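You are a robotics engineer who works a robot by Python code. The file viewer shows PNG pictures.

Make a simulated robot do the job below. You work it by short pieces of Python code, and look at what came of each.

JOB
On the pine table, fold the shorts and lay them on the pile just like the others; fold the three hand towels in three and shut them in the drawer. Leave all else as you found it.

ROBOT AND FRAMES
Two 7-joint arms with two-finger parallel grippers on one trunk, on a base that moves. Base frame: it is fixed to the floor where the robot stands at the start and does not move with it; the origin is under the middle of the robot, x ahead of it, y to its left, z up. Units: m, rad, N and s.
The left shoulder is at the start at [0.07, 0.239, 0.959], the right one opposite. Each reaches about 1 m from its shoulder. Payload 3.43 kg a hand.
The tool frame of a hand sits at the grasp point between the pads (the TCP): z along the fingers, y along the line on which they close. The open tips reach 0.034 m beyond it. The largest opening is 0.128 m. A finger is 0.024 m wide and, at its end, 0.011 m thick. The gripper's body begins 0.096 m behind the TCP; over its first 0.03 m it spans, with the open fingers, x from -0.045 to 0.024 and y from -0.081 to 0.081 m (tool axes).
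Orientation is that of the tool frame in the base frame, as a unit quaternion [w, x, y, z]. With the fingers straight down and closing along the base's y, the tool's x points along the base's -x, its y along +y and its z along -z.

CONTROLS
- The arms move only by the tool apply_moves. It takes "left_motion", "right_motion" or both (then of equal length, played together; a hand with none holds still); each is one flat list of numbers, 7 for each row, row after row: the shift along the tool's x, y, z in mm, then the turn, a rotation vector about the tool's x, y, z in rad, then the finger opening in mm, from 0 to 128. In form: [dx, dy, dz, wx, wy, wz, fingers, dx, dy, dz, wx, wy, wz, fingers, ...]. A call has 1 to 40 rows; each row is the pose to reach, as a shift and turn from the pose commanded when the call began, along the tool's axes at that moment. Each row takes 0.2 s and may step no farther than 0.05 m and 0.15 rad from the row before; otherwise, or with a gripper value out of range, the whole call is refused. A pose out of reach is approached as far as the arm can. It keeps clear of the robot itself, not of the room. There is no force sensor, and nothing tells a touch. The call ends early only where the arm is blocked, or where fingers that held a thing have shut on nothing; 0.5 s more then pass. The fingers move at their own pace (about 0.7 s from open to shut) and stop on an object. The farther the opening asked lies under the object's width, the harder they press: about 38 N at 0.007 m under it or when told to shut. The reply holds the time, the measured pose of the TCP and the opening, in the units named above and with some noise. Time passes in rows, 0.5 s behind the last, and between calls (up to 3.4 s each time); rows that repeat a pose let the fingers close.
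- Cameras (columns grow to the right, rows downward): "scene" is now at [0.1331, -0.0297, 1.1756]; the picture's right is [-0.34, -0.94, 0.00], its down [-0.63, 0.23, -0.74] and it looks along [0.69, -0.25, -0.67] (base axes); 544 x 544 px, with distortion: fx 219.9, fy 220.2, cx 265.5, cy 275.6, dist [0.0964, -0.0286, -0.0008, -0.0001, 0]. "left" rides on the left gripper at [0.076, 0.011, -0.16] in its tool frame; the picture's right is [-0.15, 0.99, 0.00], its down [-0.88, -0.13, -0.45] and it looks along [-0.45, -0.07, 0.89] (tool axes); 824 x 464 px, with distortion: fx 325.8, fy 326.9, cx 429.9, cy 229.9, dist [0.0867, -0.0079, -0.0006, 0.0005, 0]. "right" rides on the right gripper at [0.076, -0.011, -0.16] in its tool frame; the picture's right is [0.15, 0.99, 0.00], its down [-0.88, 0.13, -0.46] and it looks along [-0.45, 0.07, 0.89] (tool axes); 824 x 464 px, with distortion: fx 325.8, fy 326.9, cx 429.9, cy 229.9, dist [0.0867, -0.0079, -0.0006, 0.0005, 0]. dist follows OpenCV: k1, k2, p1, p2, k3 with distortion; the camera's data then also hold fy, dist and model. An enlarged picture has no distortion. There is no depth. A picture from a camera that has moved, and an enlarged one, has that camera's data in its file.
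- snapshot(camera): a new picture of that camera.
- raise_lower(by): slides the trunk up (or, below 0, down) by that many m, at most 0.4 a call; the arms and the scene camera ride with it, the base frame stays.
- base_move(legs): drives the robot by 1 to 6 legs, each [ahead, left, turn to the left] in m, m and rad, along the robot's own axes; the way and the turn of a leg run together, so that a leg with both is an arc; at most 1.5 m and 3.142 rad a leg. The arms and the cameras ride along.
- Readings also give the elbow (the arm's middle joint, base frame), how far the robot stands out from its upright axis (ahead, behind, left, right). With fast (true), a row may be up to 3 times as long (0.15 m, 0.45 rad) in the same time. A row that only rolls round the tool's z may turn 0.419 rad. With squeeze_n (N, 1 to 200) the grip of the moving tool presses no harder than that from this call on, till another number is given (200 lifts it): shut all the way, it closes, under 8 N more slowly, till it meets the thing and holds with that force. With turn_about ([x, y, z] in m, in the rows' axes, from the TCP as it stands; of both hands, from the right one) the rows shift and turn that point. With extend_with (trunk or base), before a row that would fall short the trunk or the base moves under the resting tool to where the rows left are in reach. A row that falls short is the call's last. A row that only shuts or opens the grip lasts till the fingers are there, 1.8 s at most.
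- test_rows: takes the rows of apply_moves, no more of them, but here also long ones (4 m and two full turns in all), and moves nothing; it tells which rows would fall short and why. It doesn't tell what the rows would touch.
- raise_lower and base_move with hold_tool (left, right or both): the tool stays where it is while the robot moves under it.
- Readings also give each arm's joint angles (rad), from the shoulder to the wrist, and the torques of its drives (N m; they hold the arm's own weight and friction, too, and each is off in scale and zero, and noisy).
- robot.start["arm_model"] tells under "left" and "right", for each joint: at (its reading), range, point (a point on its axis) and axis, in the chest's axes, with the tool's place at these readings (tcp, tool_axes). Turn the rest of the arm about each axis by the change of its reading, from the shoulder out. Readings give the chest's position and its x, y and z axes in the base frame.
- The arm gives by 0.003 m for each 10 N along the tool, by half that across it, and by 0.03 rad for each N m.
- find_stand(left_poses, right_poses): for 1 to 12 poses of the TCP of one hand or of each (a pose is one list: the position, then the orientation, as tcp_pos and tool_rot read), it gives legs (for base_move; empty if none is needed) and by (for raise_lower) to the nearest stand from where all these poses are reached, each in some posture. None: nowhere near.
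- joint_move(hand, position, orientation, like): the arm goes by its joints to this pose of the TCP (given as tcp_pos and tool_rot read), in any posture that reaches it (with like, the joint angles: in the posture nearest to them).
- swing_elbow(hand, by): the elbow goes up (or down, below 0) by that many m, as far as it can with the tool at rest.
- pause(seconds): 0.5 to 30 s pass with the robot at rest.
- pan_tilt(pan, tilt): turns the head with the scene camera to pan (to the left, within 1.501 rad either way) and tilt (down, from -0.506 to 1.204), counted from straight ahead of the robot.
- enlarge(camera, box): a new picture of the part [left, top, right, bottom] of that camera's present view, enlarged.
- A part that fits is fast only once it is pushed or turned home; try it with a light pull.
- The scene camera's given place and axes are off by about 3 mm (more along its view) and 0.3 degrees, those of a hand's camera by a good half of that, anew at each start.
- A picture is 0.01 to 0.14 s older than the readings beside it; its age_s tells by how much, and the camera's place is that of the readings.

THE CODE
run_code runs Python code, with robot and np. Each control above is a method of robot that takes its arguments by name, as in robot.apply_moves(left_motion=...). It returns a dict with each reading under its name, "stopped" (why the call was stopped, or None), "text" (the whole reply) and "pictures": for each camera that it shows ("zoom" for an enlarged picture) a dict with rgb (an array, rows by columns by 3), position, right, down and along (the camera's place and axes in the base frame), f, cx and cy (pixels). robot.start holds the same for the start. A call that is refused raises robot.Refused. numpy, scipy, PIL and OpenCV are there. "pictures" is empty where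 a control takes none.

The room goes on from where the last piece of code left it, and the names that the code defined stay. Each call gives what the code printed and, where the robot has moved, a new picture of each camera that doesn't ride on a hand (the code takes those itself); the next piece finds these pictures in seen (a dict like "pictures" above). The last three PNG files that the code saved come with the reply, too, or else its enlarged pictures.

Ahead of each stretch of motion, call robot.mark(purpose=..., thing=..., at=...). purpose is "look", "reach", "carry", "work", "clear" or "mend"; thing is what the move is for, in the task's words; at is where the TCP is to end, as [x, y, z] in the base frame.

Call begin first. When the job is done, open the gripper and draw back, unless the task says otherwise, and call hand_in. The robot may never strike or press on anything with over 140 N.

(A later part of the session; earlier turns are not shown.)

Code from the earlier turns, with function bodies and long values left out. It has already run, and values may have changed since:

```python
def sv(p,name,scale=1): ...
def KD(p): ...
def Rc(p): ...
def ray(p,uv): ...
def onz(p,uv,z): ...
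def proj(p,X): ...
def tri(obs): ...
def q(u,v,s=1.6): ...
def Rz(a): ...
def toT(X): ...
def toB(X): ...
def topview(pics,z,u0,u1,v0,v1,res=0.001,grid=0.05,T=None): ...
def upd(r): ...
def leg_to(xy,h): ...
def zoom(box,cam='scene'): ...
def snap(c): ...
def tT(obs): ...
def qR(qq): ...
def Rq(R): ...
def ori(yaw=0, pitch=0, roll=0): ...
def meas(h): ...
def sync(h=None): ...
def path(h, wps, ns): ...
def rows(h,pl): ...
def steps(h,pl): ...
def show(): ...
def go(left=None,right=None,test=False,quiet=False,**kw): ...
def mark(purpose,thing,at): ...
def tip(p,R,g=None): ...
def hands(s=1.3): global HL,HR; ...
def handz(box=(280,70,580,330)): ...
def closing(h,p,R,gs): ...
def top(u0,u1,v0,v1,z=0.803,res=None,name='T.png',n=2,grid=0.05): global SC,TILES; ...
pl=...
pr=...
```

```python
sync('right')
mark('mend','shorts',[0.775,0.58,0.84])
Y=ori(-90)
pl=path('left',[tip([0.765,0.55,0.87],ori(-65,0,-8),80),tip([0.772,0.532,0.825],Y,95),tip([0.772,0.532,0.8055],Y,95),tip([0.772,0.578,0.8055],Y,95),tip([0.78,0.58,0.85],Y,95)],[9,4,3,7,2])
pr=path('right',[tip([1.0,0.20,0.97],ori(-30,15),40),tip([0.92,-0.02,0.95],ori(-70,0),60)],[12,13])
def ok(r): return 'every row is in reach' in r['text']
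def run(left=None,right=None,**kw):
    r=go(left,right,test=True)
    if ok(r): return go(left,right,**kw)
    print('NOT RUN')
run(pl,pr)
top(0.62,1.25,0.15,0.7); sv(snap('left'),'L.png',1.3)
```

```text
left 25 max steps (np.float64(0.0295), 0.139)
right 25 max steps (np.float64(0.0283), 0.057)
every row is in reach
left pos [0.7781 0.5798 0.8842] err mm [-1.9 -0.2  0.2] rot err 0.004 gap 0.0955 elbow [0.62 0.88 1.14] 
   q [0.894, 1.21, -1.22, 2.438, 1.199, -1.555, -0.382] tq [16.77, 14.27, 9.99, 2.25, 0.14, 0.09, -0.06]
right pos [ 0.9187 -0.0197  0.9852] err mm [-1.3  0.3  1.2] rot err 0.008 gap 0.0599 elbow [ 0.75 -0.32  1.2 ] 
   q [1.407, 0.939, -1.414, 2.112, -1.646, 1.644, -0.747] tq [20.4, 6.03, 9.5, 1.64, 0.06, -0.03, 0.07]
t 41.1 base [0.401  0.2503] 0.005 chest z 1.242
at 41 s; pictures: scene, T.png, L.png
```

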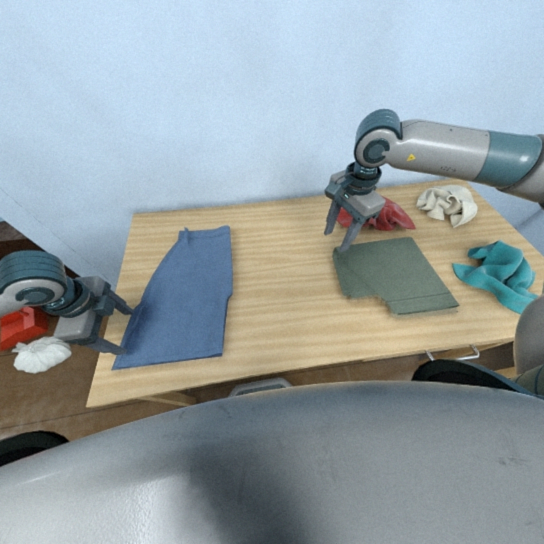

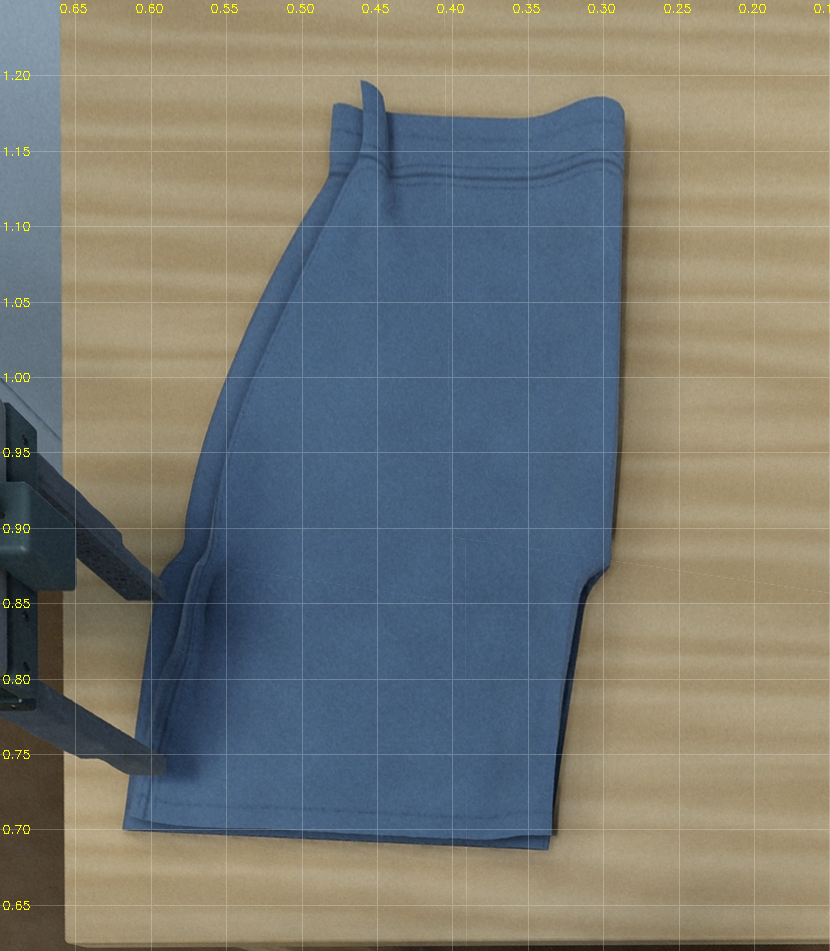

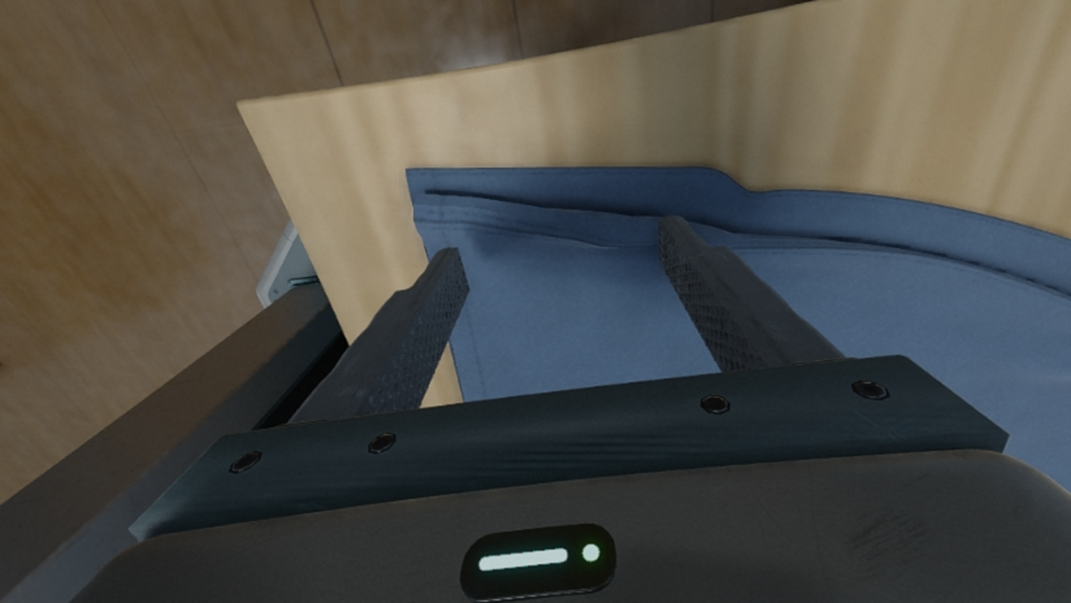

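```python
mark('mend','shorts',[1.147,0.475,0.842])
pl=path('left',[tip([0.95,0.48,0.875],Y,50),tip([1.12,0.415,0.85],Y,16),tip([1.147,0.412,0.814],Y,16),tip([1.147,0.445,0.811],Y,16),tip([1.147,0.472,0.8085],Y,16),tip([1.148,0.474,0.835],Y,20),tip([1.148,0.42,0.86],ori(-90,0,-5),46),tip([1.148,0.388,0.845],ori(-90,0,-6),46)],[6,6,3,3,4,2,3,2])
run(pl)
top(0.62,1.25,0.15,0.7); sv(snap('left'),'L.png',1.3)
```

```text
left 29 max steps (np.float64(0.036), 0.029)
every row is in reach
left pos [1.1505 0.3888 0.8794] err mm [-1.   0.8  0.6] rot err 0.006 gap 0.0462 elbow [0.88 0.56 1.12] 
   q [1.267, 0.243, -1.237, 0.932, 1.239, -1.676, -0.93] tq [36.17, 0.45, 9.55, 2.77, 0.16, 0.12, 0.0]
right pos [ 0.9187 -0.0207  0.9851] err mm [-1.3 -0.7  1.1] rot err 0.008 gap 0.0599 elbow [ 0.75 -0.32  1.2 ] 
   q [1.428, 0.941, -1.429, 2.117, -1.635, 1.639, -0.742] tq [19.97, 5.5, 9.5, 1.6, 0.02, -0.12, 0.02]
t 48.3 base [0.401  0.2503] 0.003 chest z 1.2391
at 48 s; pictures: scene, T.png, L.png
```

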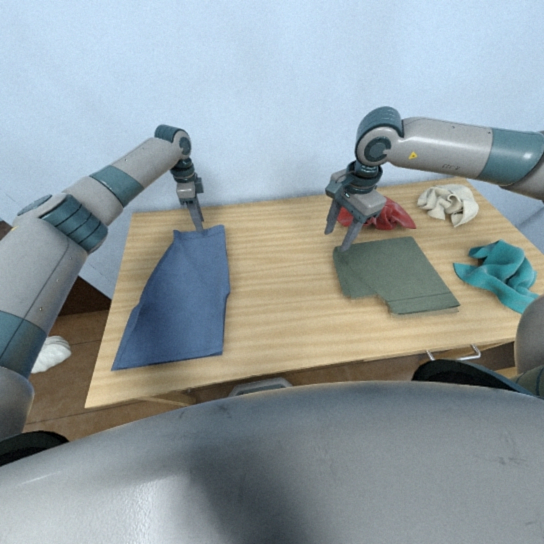

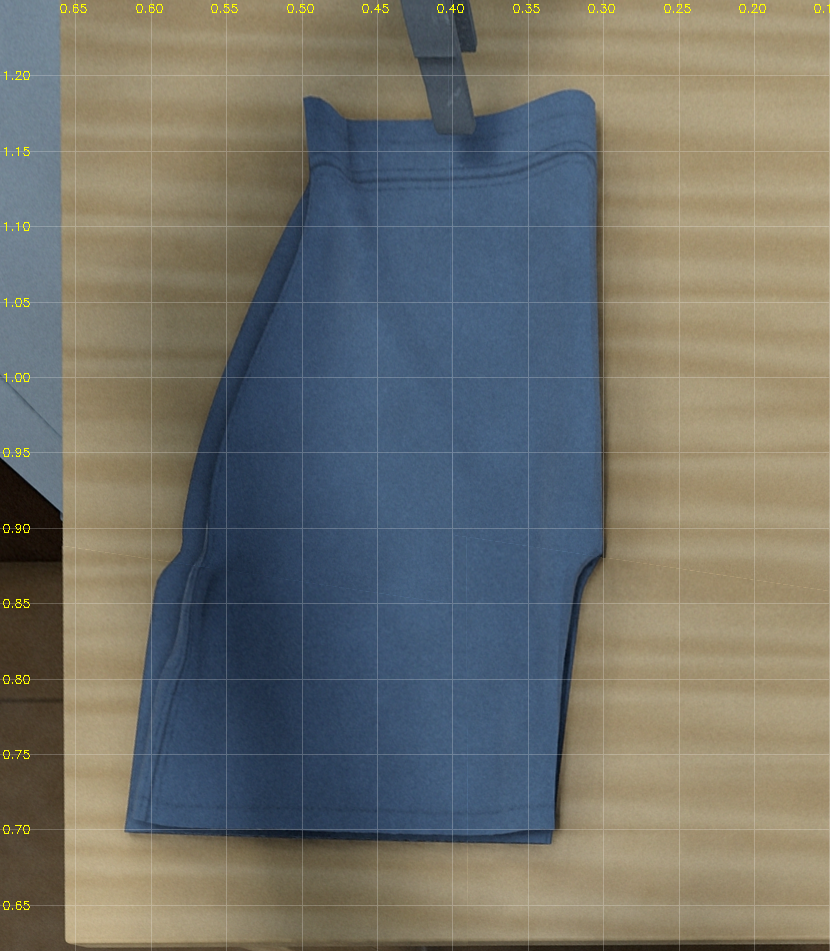

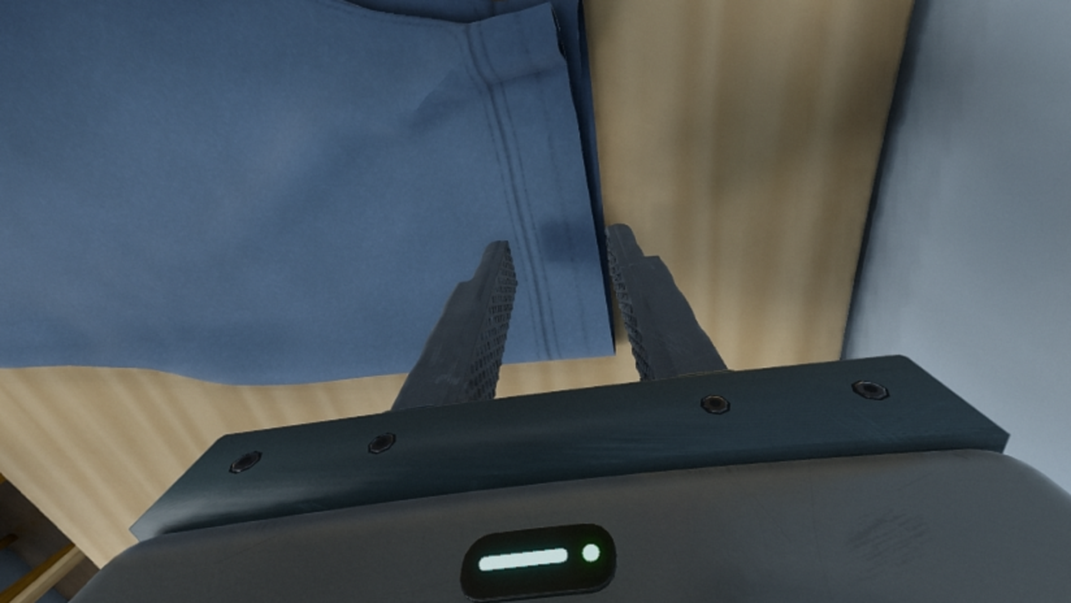

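```python
def pinch_pose(A,zA,zB,g,yaw,sB,cmd=None,maxt=10,pitch=0):
    # A: (u,v) of the inner face of the finger that stays; sB=+1 if the sliding finger is the tool's +y one
    ph=min(np.degrees(np.arcsin(min(1,(zA-zB)/(g/1000)))),maxt)
    R=ori(yaw,pitch,-sB*ph)
    c=np.array([A[0],A[1],zA])+R.apply([0,sB*g/2000,0])
    return tip(c,R,g if cmd is None else cmd)
mark('work','shorts',[1.13,0.40,0.838])
A=(1.120,0.399)
p0=pinch_pose(A,0.8045,0.800,57,-90,1)
pl=path('left',[(p0[0]+[0,0,0.012],p0[1],57),p0],[3,3])
pl+=[pinch_pose(A,0.8045,0.800,g,-90,1) for g in(52,47,42,37,32,27,22,17)]
pl+=[pinch_pose(A,0.805,0.800,12,-90,1,0)]*2
run(pl)
sv(zoom([280,70,580,330],'left'),'L.png',1.3); sv(zoom([150,190,250,270]),'Z.png',1.3)
```

```text
left 16 max steps (np.float64(0.0137), 0.026)
every row is in reach
left pos [1.1314 0.3995 0.8396] err mm [-0.5  0.5  2.2] rot err 0.004 gap 0.0087 elbow [0.87 0.57 1.1 ] 
   q [1.222, 0.25, -1.26, 0.902, 1.269, -1.665, -0.96] tq [32.34, 1.04, 8.92, 1.76, 0.22, -0.23, -0.06]
right pos [ 0.9187 -0.0209  0.9851] err mm [-1.3 -0.9  1.1] rot err 0.008 gap 0.0599 elbow [ 0.75 -0.32  1.2 ] 
   q [1.428, 0.941, -1.429, 2.117, -1.635, 1.639, -0.744] tq [20.36, 5.35, 9.6, 1.64, 0.03, -0.12, 0.03]
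t 51.7 base [0.401  0.2503] 0.003 chest z 1.2384
at 52 s; pictures: scene, L.png, Z.png
```

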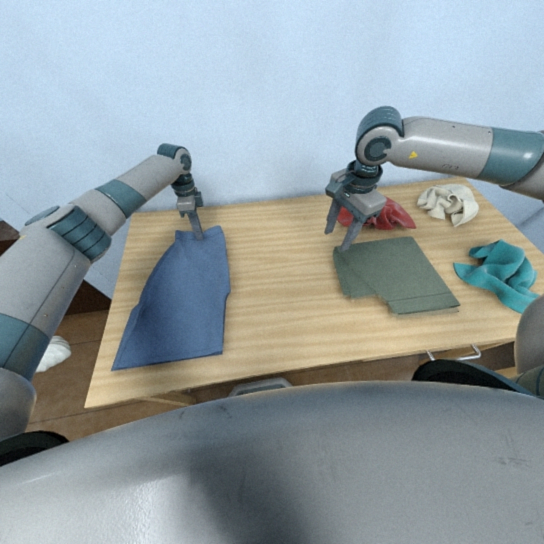

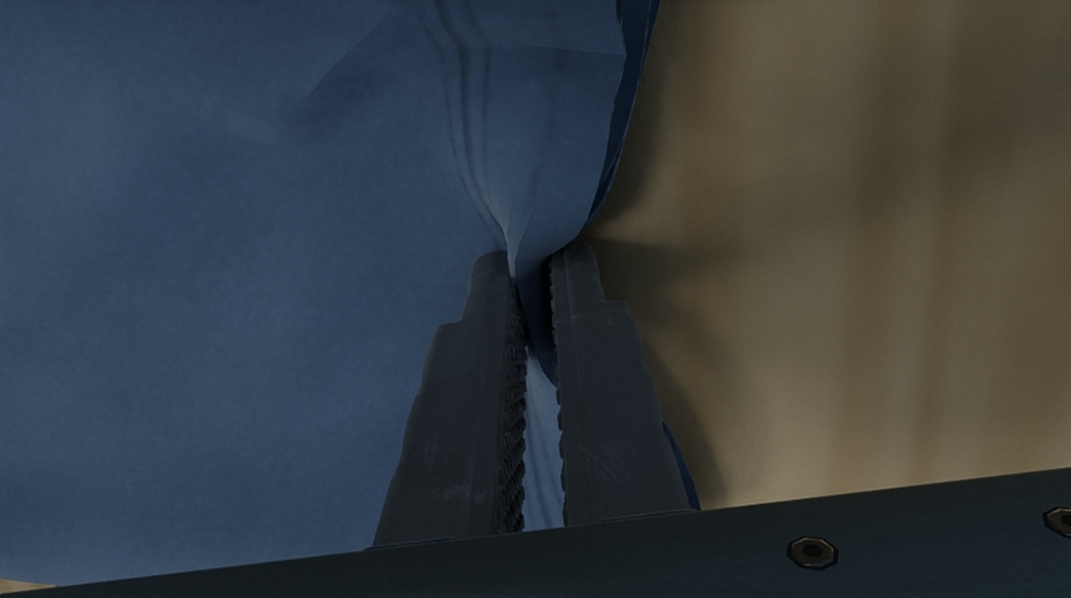

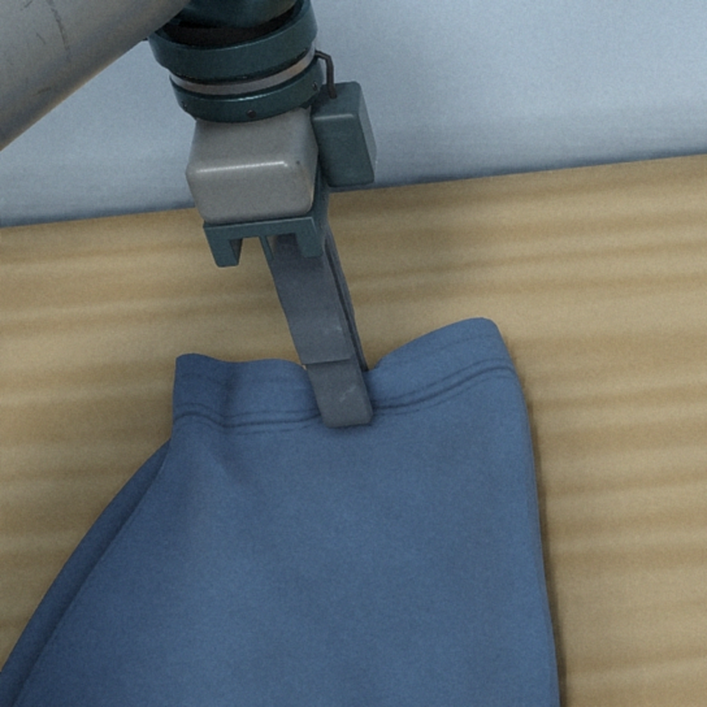

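```python
w1=[tip([1.105,0.399,0.85],ori(-90,0,-5),0),tip([1.06,0.399,0.925],ori(-90,0,8),0),tip([1.0,0.399,0.975],ori(-90,0,20),0)]
w2=[tip([0.93,0.399,0.91],ori(-90,0,40),0),tip([0.878,0.399,0.83],ori(-90,0,58),0),tip([0.82,0.399,0.85],ori(-90,0,50),0)]
go(path('left',w1+w2,[4,4,4,5,5,3]),test=True)
mark('work','shorts',[1.0,0.40,1.0])
run(path('left',w1,[4,4,4]))
sv(snap('left'),'L.png',1.3); sv(zoom([100,140,300,380]),'Z.png',1.6)
```

```text
left 25 max steps (np.float64(0.0256), 0.07)
left hand would fall short: row 24, 25 (row 24: joint 4 at its end (1 is at the shoulder); short by 0.018 m and 0.035 rad; the last pose is in reach with the trunk moved by 0.05 m; with extend_with the robot looks for a place from which the rows are in reach)
left 12 max steps (np.float64(0.025), 0.057)
every row is in reach
left pos [0.9874 0.4006 1.0079] err mm [-0.9  1.6  1. ] rot err 0.004 gap 0.0081 elbow [0.82 0.72 1.15] 
   q [1.283, 0.634, -1.22, 2.124, 1.105, -1.775, -0.22] tq [27.97, 2.48, 12.28, 0.79, -0.21, 0.34, -0.02]
right pos [ 0.9188 -0.0203  0.9852] err mm [-1.2 -0.3  1.2] rot err 0.009 gap 0.0599 elbow [ 0.75 -0.32  1.2 ] 
   q [1.429, 0.939, -1.429, 2.115, -1.634, 1.641, -0.744] tq [20.72, 5.89, 9.56, 1.9, 0.0, -0.13, 0.09]
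t 54.9 base [0.401  0.2503] 0.003 chest z 1.2382
at 56 s; pictures: scene, L.png, Z.png
```

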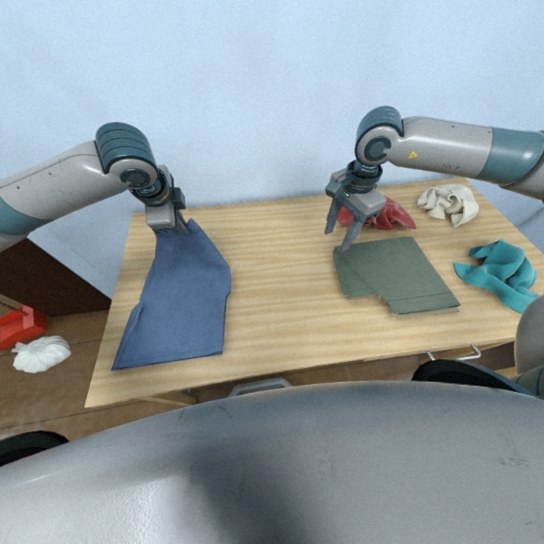

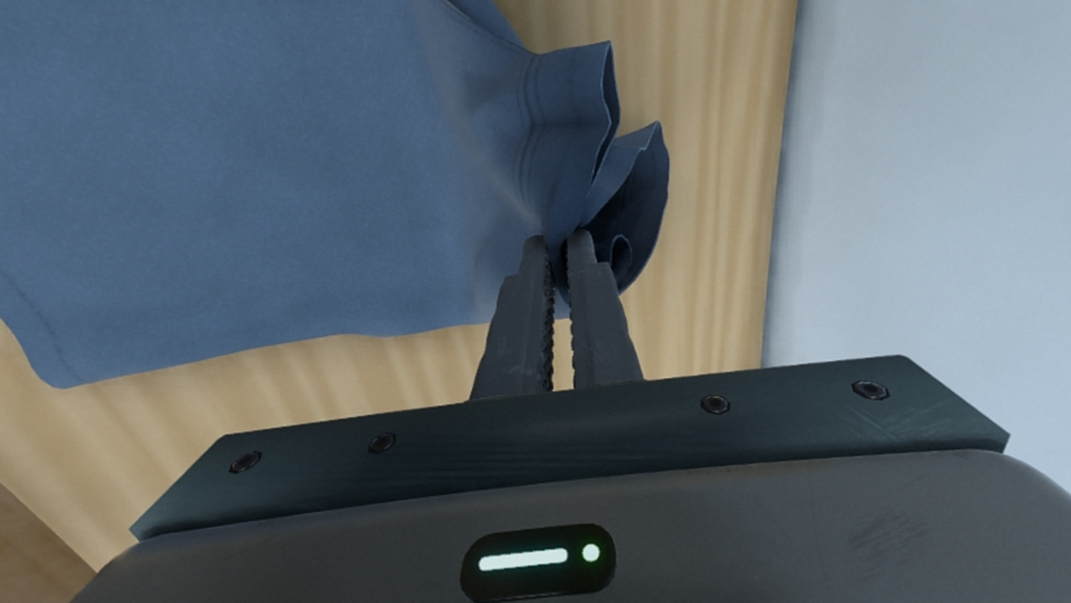

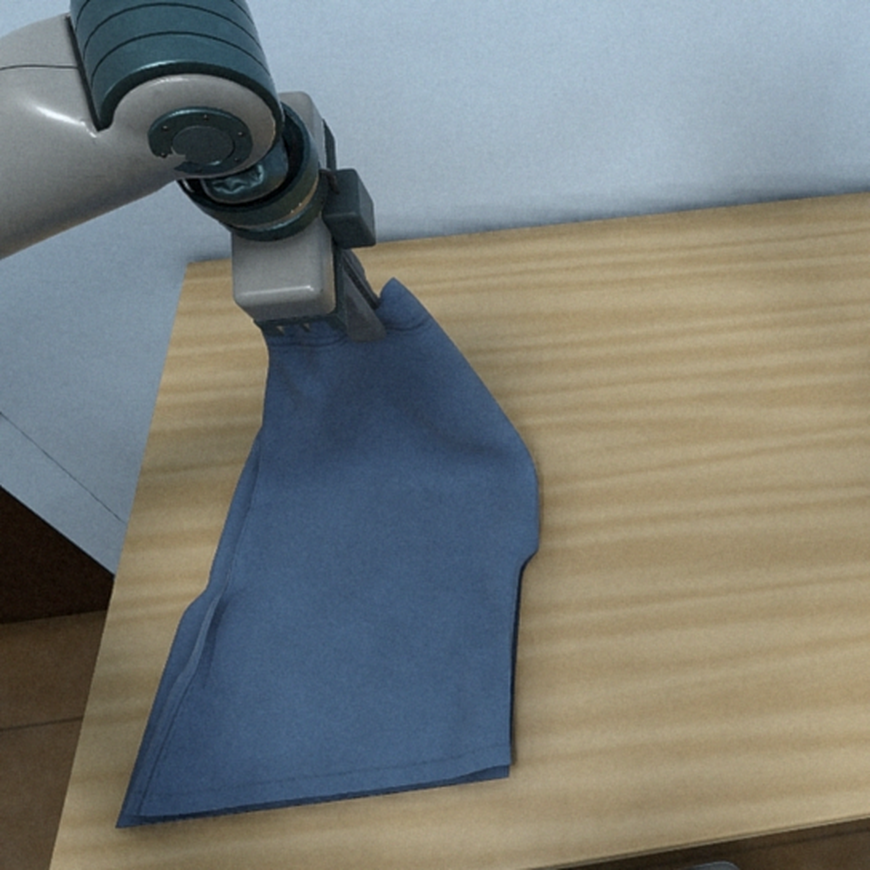

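```python
sv(zoom([370,10,570,260],'left'),'L.png',1.7); sv(zoom([150,200,240,290]),'Z.png',1.5)
```

```text
at 56 s; pictures: L.png, Z.png
```

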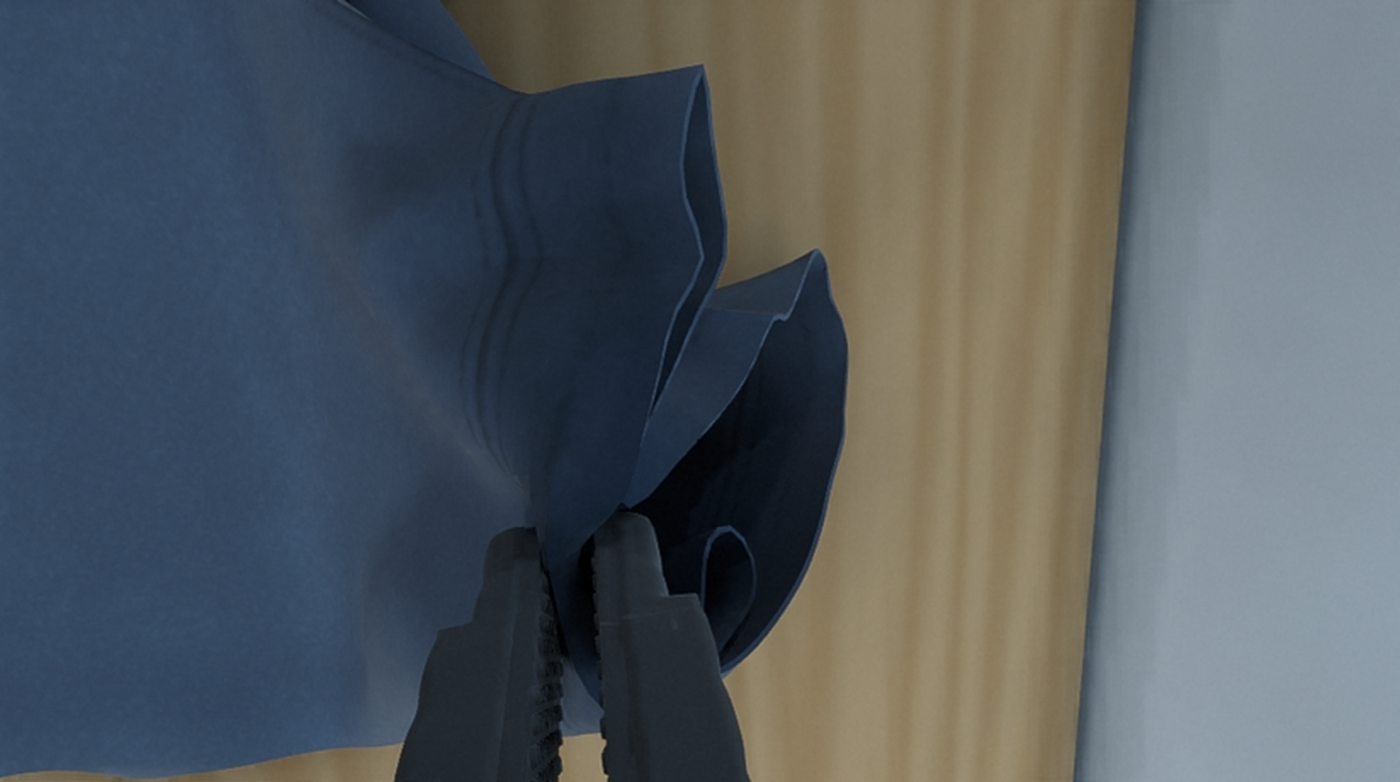

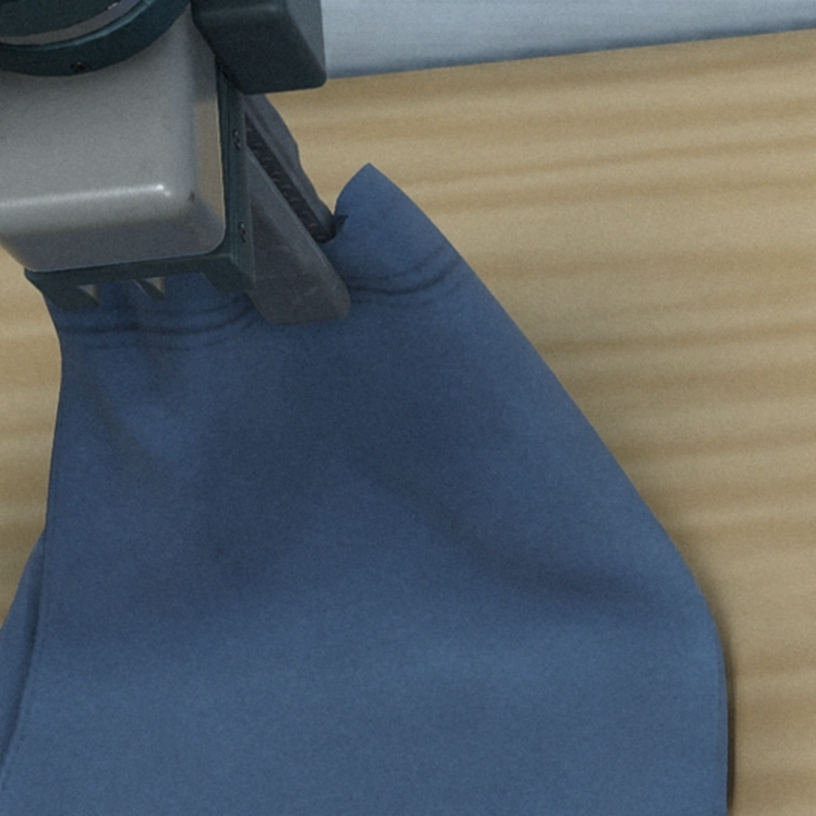

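```python
mark('work','shorts',[0.655,0.40,0.85])
r=upd(robot.base_move(legs=[[-0.22,0,0]])); print(r['stopped']); sync(); show()
w2=[tip([0.72,0.399,0.92],ori(-90,0,42),0),tip([0.68,0.399,0.845],ori(-90,0,58),0)]
run(path('left',w2,[5,5]))
sv(snap('left'),'L.png',1.3); top(0.55,1.05,0.15,0.7)
```

```text
None
left pos [0.76   0.4004 1.0073] err mm [0. 0. 0.] rot err 0.000 gap 0.0081 elbow [0.6  0.72 1.15] 
   q [1.281, 0.634, -1.222, 2.128, 1.103, -1.775, -0.218] tq [27.89, 2.05, 12.13, 1.16, -0.18, 0.18, 0.05]
right pos [ 0.6926 -0.0205  0.9849] err mm [0. 0. 0.] rot err 0.000 gap 0.0599 elbow [ 0.53 -0.32  1.2 ] 
   q [1.428, 0.939, -1.429, 2.115, -1.635, 1.639, -0.744] tq [20.46, 5.53, 9.61, 1.88, 0.12, -0.02, 0.07]
t 58.0 base [0.1771 0.2509] 0.003 chest z 1.2382
left 10 max steps (np.float64(0.0198), 0.077)
every row is in reach
left pos [0.6506 0.399  0.863 ] err mm [-0.6  0.  -0. ] rot err 0.006 gap 0.0076 elbow [0.51 0.73 1.  ] 
   q [0.841, 0.672, -1.768, 2.447, -0.309, -1.801, 0.087] tq [18.12, 6.78, 7.77, 4.23, -0.66, 0.07, -0.07]
right pos [ 0.692  -0.0205  0.9852] err mm [-0.6  0.   0.3] rot err 0.002 gap 0.0599 elbow [ 0.53 -0.32  1.2 ] 
   q [1.428, 0.939, -1.431, 2.112, -1.635, 1.639, -0.745] tq [20.13, 4.72, 9.36, 1.5, -0.02, -0.11, 0.01]
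t 60.9 base [0.1772 0.251 ] 0.003 chest z 1.2387
at 61 s; pictures: scene, L.png, T.png
```

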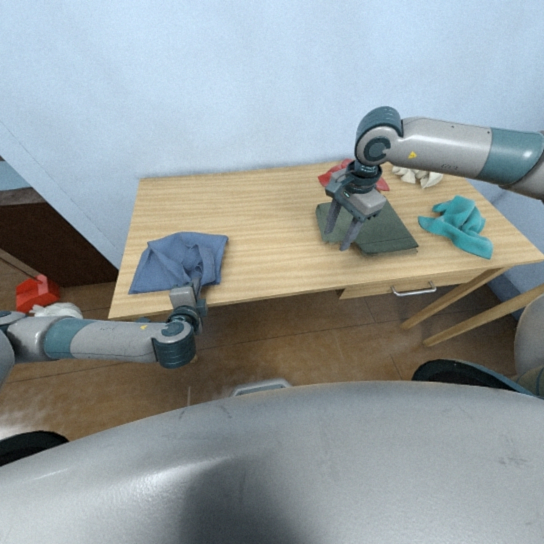

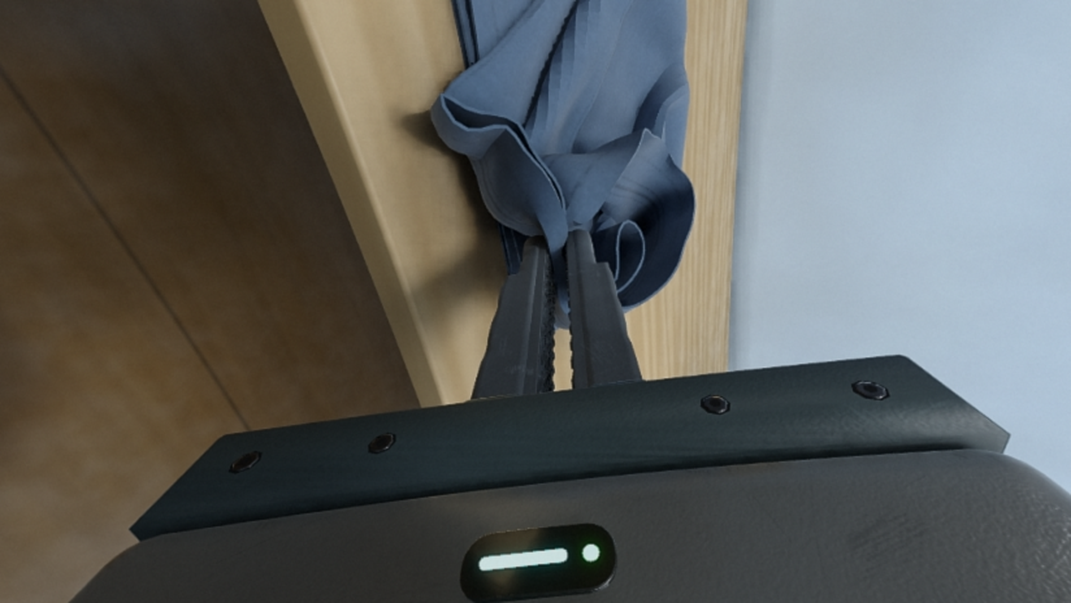

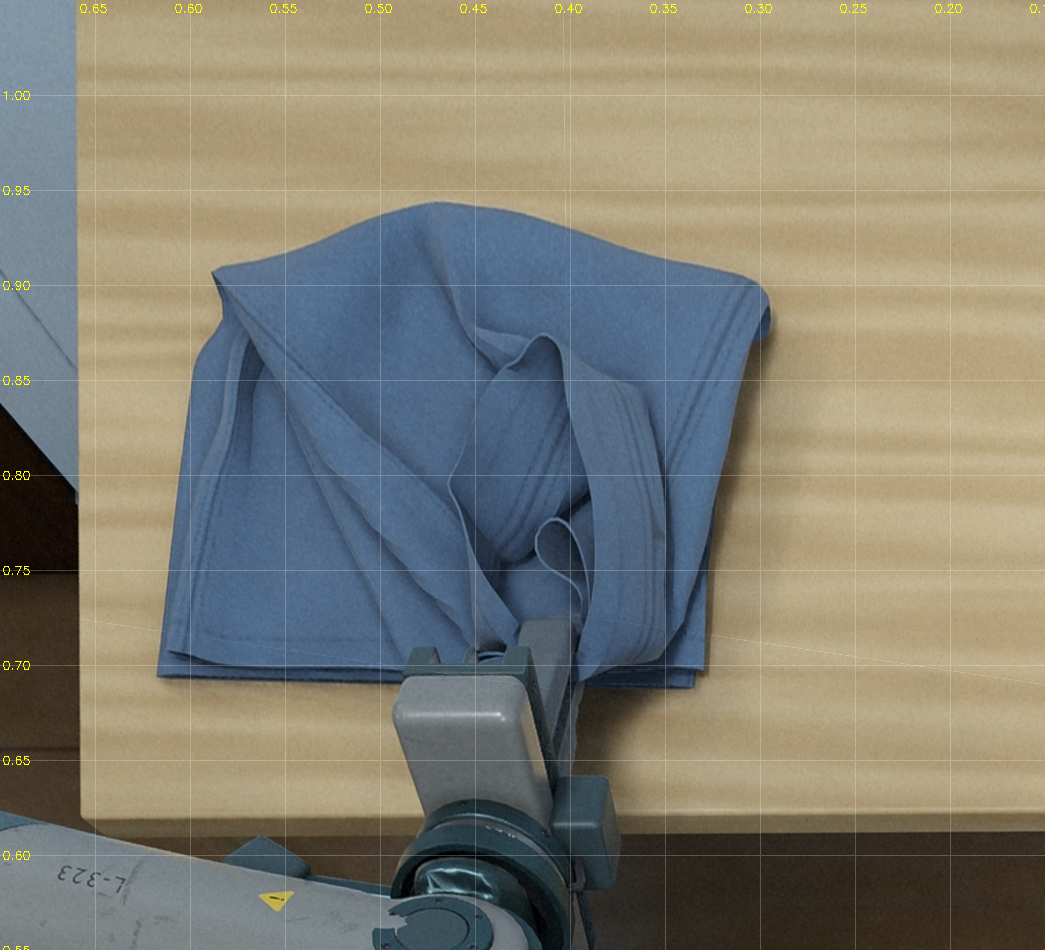

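```python
ZA=zoom([140,220,240,320]); sv(ZA,'Z.png',1.8)
ZL=zoom([310,0,560,270],'left'); sv(ZL,'L.png',1.7)
sv(snap('right'),'R.png',1.0)
```

```text
at 61 s; pictures: Z.png, L.png, R.png
```

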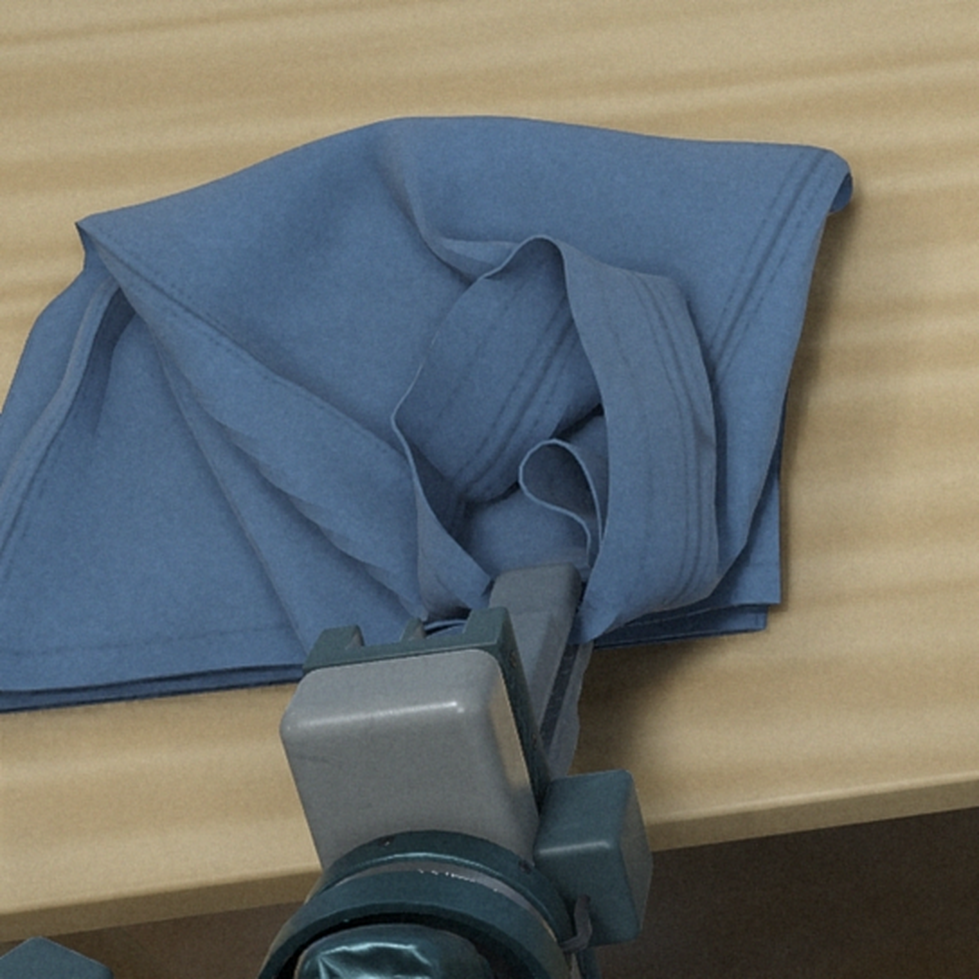

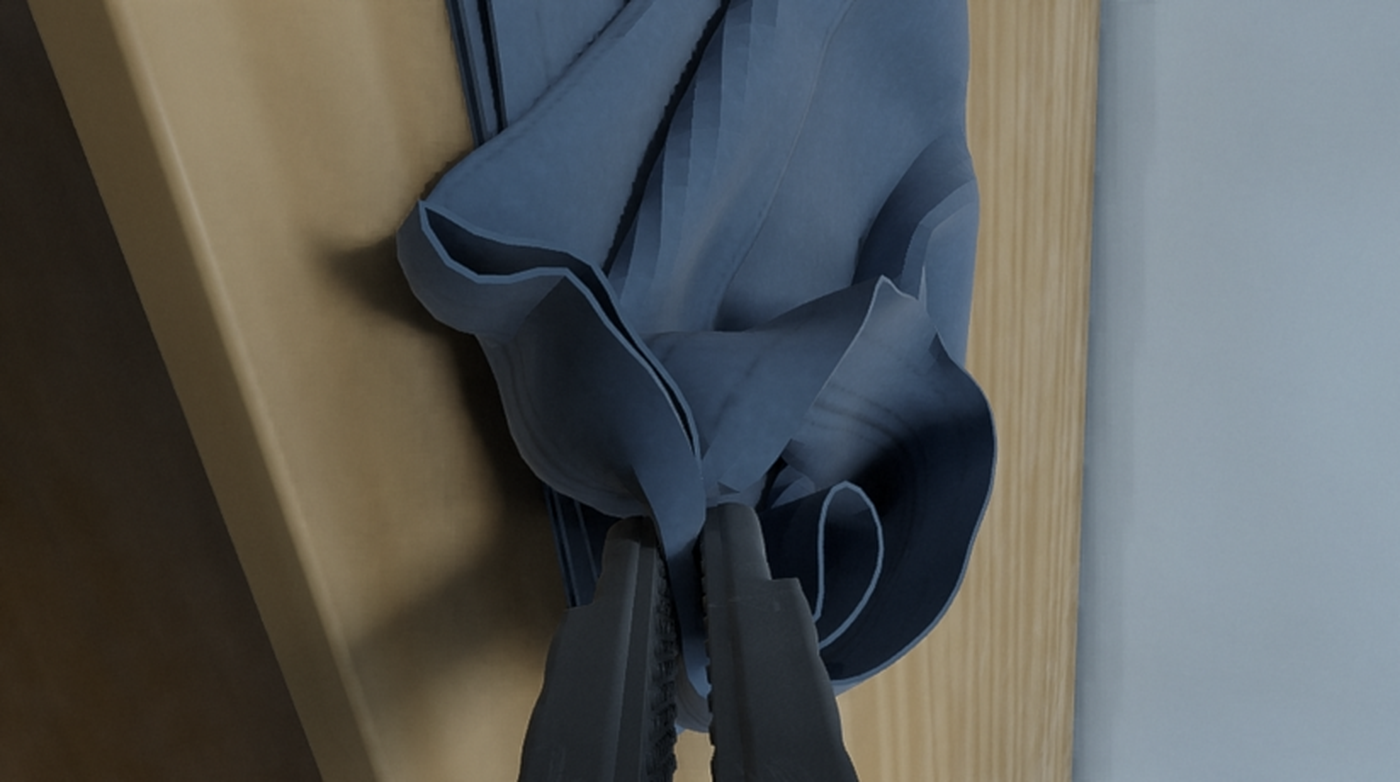

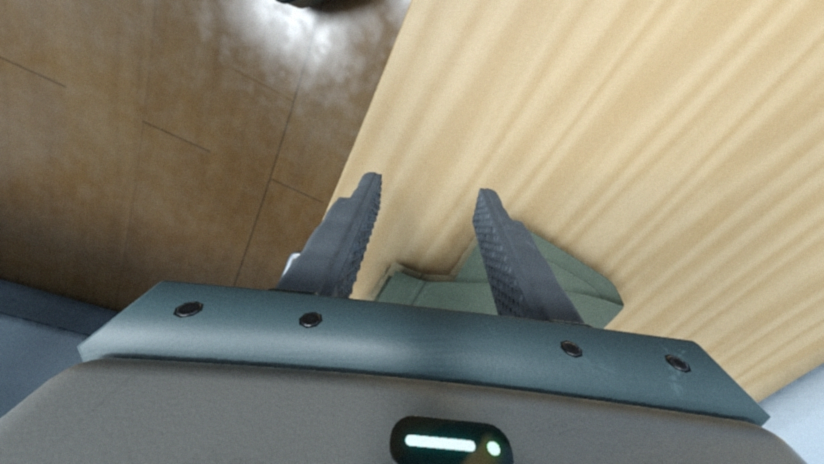

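```python
mark('work','shorts',[0.645,0.40,0.835])
Ra=ori(-90,0,76)
run(path('left',[tip([0.676,0.397,0.826],Ra,0)],[5]),quiet=True)
mark('clear','shorts',[0.56,0.42,0.87])
pl=[tip([0.676,0.397,0.826],Ra,22),tip([0.677,0.397,0.834],Ra,40),tip([0.677,0.397,0.842],Ra,56),tip([0.675,0.397,0.843],Ra,56),tip([0.66,0.397,0.843],Ra,56),tip([0.64,0.399,0.843],Ra,56),tip([0.62,0.402,0.845],Ra,56),tip([0.60,0.405,0.85],Ra,56)]
run(pl)
sv(snap('left'),'L.png',1.3); ZA=zoom([125,220,245,330]); sv(ZA,'Z.png',1.8)
```

```text
left 5 max steps (np.float64(0.006), 0.063)
every row is in reach
left 8 max steps (np.float64(0.0208), 0.0)
every row is in reach
left pos [0.5671 0.4048 0.8584] err mm [ 0.  -0.2  0.2] rot err 0.004 gap 0.056 elbow [0.37 0.74 0.92] 
   q [0.393, 0.702, -1.719, 2.41, -1.047, -1.731, -0.058] tq [10.02, 9.53, 4.31, 6.54, -0.72, 0.22, -0.17]
right pos [ 0.6922 -0.0206  0.9853] err mm [-0.4 -0.   0.4] rot err 0.002 gap 0.0599 elbow [ 0.53 -0.31  1.2 ] 
   q [1.428, 0.937, -1.429, 2.11, -1.635, 1.639, -0.747] tq [19.9, 4.81, 9.62, 1.49, -0.01, -0.11, 0.03]
t 69.8 base [0.1772 0.251 ] 0.003 chest z 1.2382
at 70 s; pictures: scene, L.png, Z.png
```

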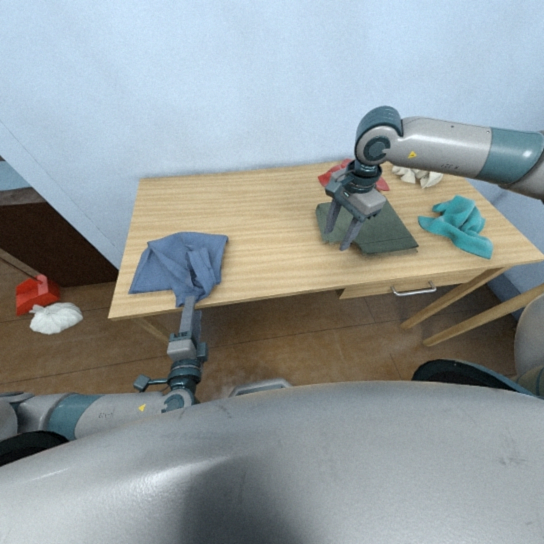

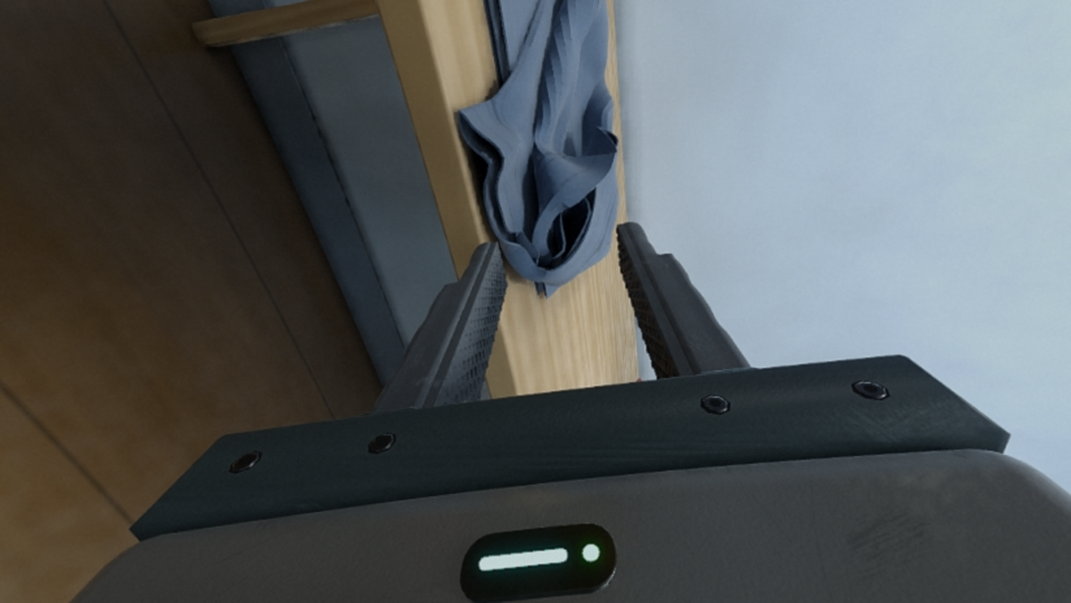

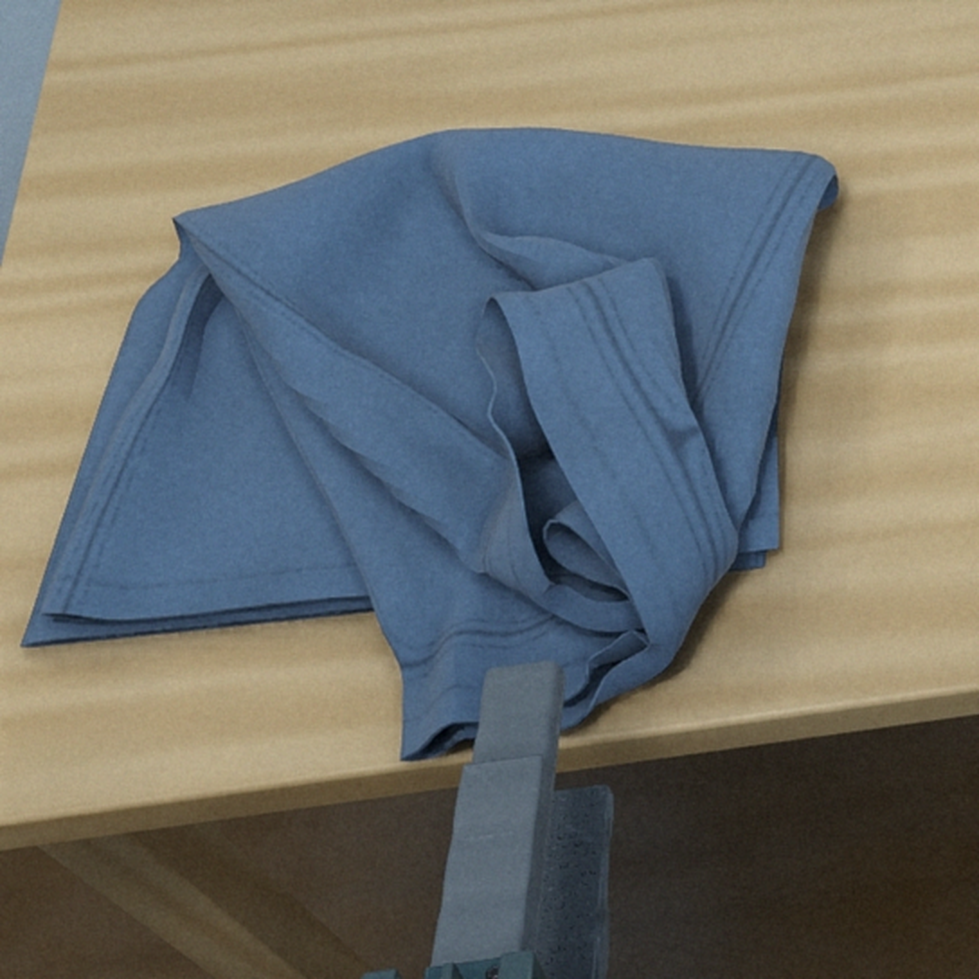

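```python
ZL=zoom([330,50,520,250],'left'); sv(ZL,'L.png',1.7)
ZA=zoom([165,245,225,312]); sv(ZA,'Z.png',1.8)
```

```text
at 70 s; pictures: L.png, Z.png
```

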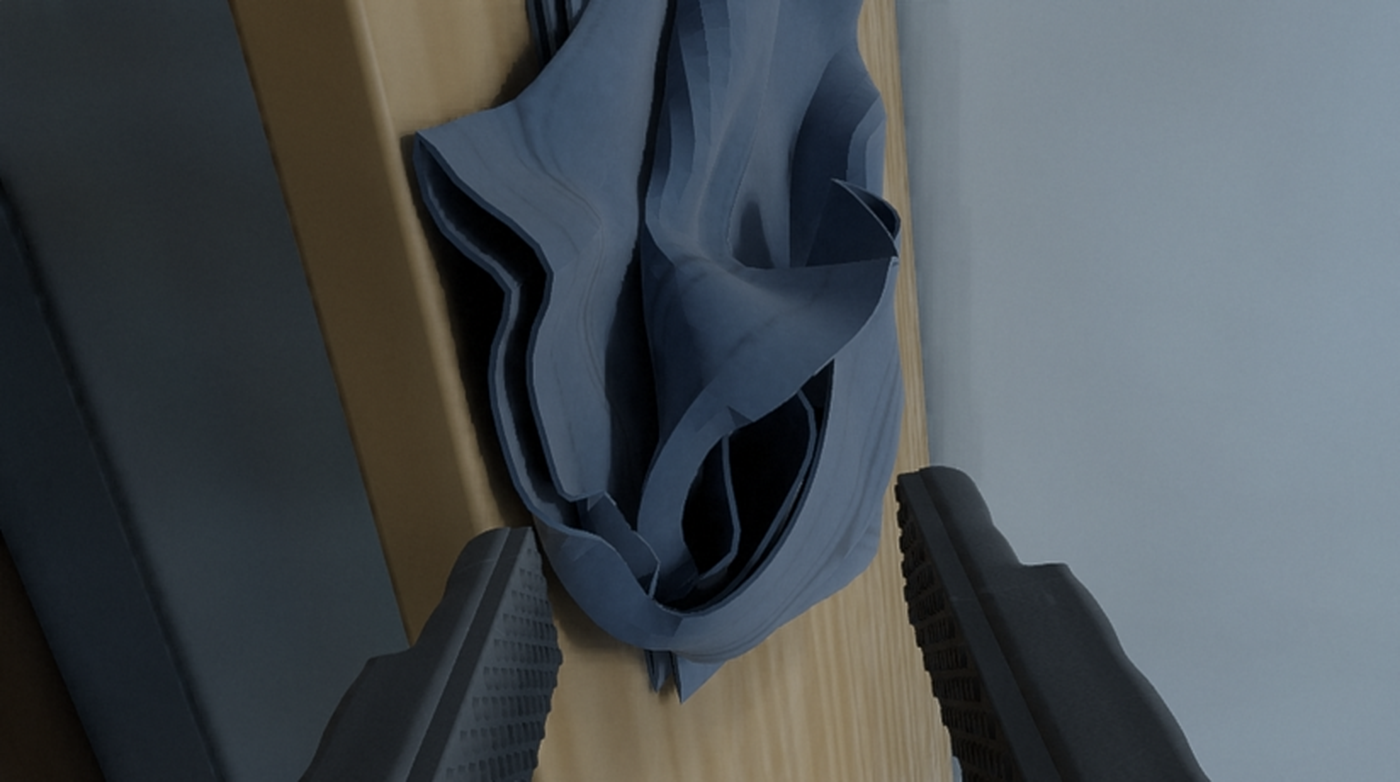

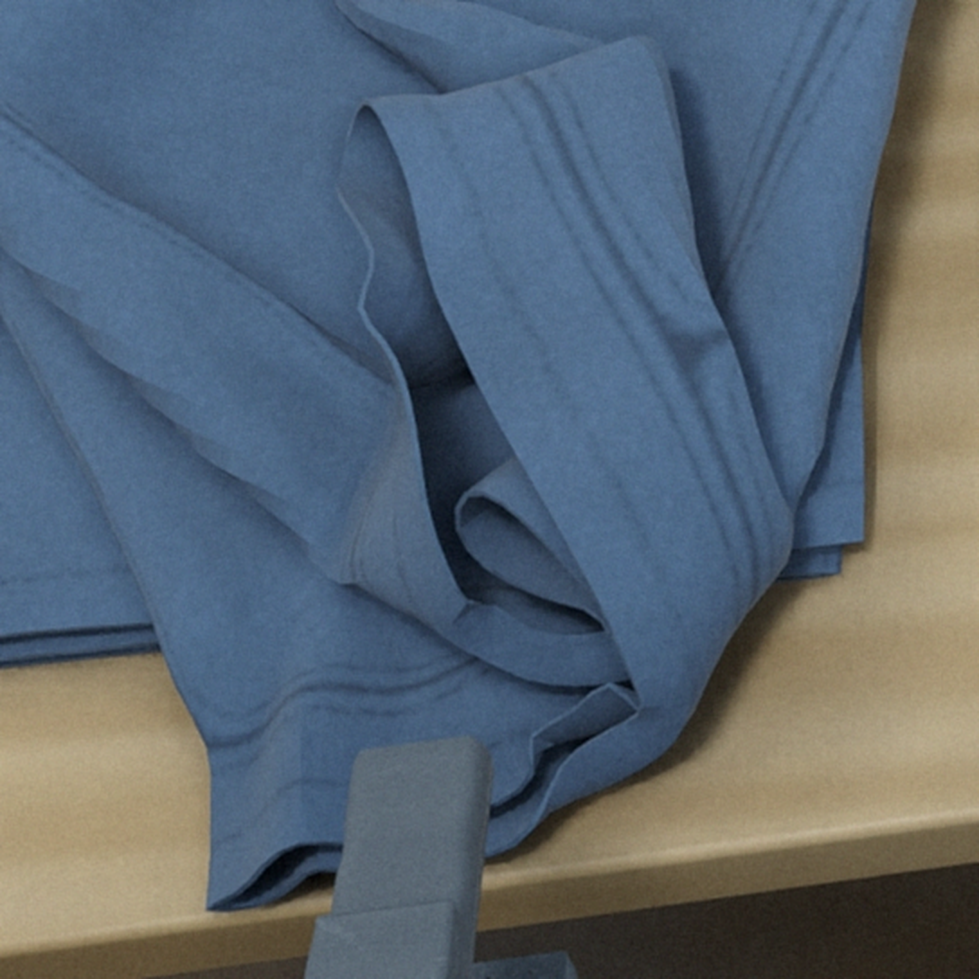

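```python
def T2(a,b,sa=1.8,sb=1.7): return tT([(ZA,q(*a,sa)),(ZL,q(*b,sb))])
print('R seam',T2((208,910),(417,135)))
print('L seam top',T2((360,308),(895,260)))
print('apex',T2((365,103),(835,180)))
print('loop tip',T2((470,492),(800,392)))
print('kink Lf',T2((470,603),(730,410)))
print('kink Rf',T2((533,740),(603,495)))
print('kink Rb',T2((638,710),(655,598)))
print('fold Lf',T2((343,582),(645,222)))
print('back kink',T2((725,335),(875,550)))
for z in (0.84,0.85,0.86): print(z,toT(onz(ZA,[q(465,360,1.8),q(540,500,1.8),q(600,610,1.8),q(680,340,1.8)],z)))
```

```text
R seam (array([0.6248, 0.4717, 0.8032]), [0.0015, 0.0015])
L seam top (array([0.7333, 0.4266, 0.863 ]), [0.0013, 0.0013])
apex (array([0.813 , 0.437 , 0.8366]), [0.0016, 0.0016])
loop tip (array([0.6947, 0.4073, 0.8452]), [0.0015, 0.0015])
kink Lf (array([0.6737, 0.4099, 0.8345]), [0.0018, 0.0018])
kink Rf (array([0.6507, 0.4014, 0.8125]), [0.0014, 0.0014])
kink Rb (array([0.6516, 0.3778, 0.8189]), [0.0019, 0.0019])
fold Lf (array([0.6957, 0.4446, 0.8151]), [0.003, 0.003])
back kink (array([0.7259, 0.3542, 0.8512]), [0.0047, 0.0047])
0.84 [[0.7323 0.4092 0.84  ]
 [0.6929 0.3923 0.84  ]
 [0.6635 0.3794 0.84  ]
 [0.7307 0.362  0.84  ]]
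0.85 [[0.725  0.4064 0.85  ]
 [0.6863 0.3897 0.85  ]
 [0.6574 0.377  0.85  ]
 [0.7235 0.3599 0.85  ]]
0.86 [[0.7177 0.4035 0.86  ]
 [0.6797 0.3871 0.86  ]
 [0.6513 0.3747 0.86  ]
 [0.7162 0.3579 0.86  ]]
at 70 s; pictures: none, as the robot has not moved
```

```python
mark('mend','shorts',[0.708,0.383,0.92])
pl=path('left',[tip([0.60,0.48,0.88],ori(-85,0,55),56),tip([0.70,0.62,0.91],ori(-55,0,0),45)],[7,12])
pr=path('right',[tip([0.71,0.18,0.94],ori(-70),100),tip([0.708,0.381,0.885],ori(-70),128)],[10,9])
run(pl,pr)
ZR=snap('right'); sv(ZR,'R.png',1.6)
```

```text
left 19 max steps (np.float64(0.0211), 0.09)
right 19 max steps (np.float64(0.0248), 0.001)
left hand would fall short: row 3, 4, 5, 6, 7, 8, 9, 10, 11, 12, 13, 14, 15, 16, 17, 18, 19 (row 3: joint 4 at its end (1 is at the shoulder); short by 0.013 m and 0.052 rad; another posture of the arm reaches the last pose; with extend_with the robot looks for a place from which the rows are in reach)
NOT RUN
at 70 s; pictures: scene, R.png
```

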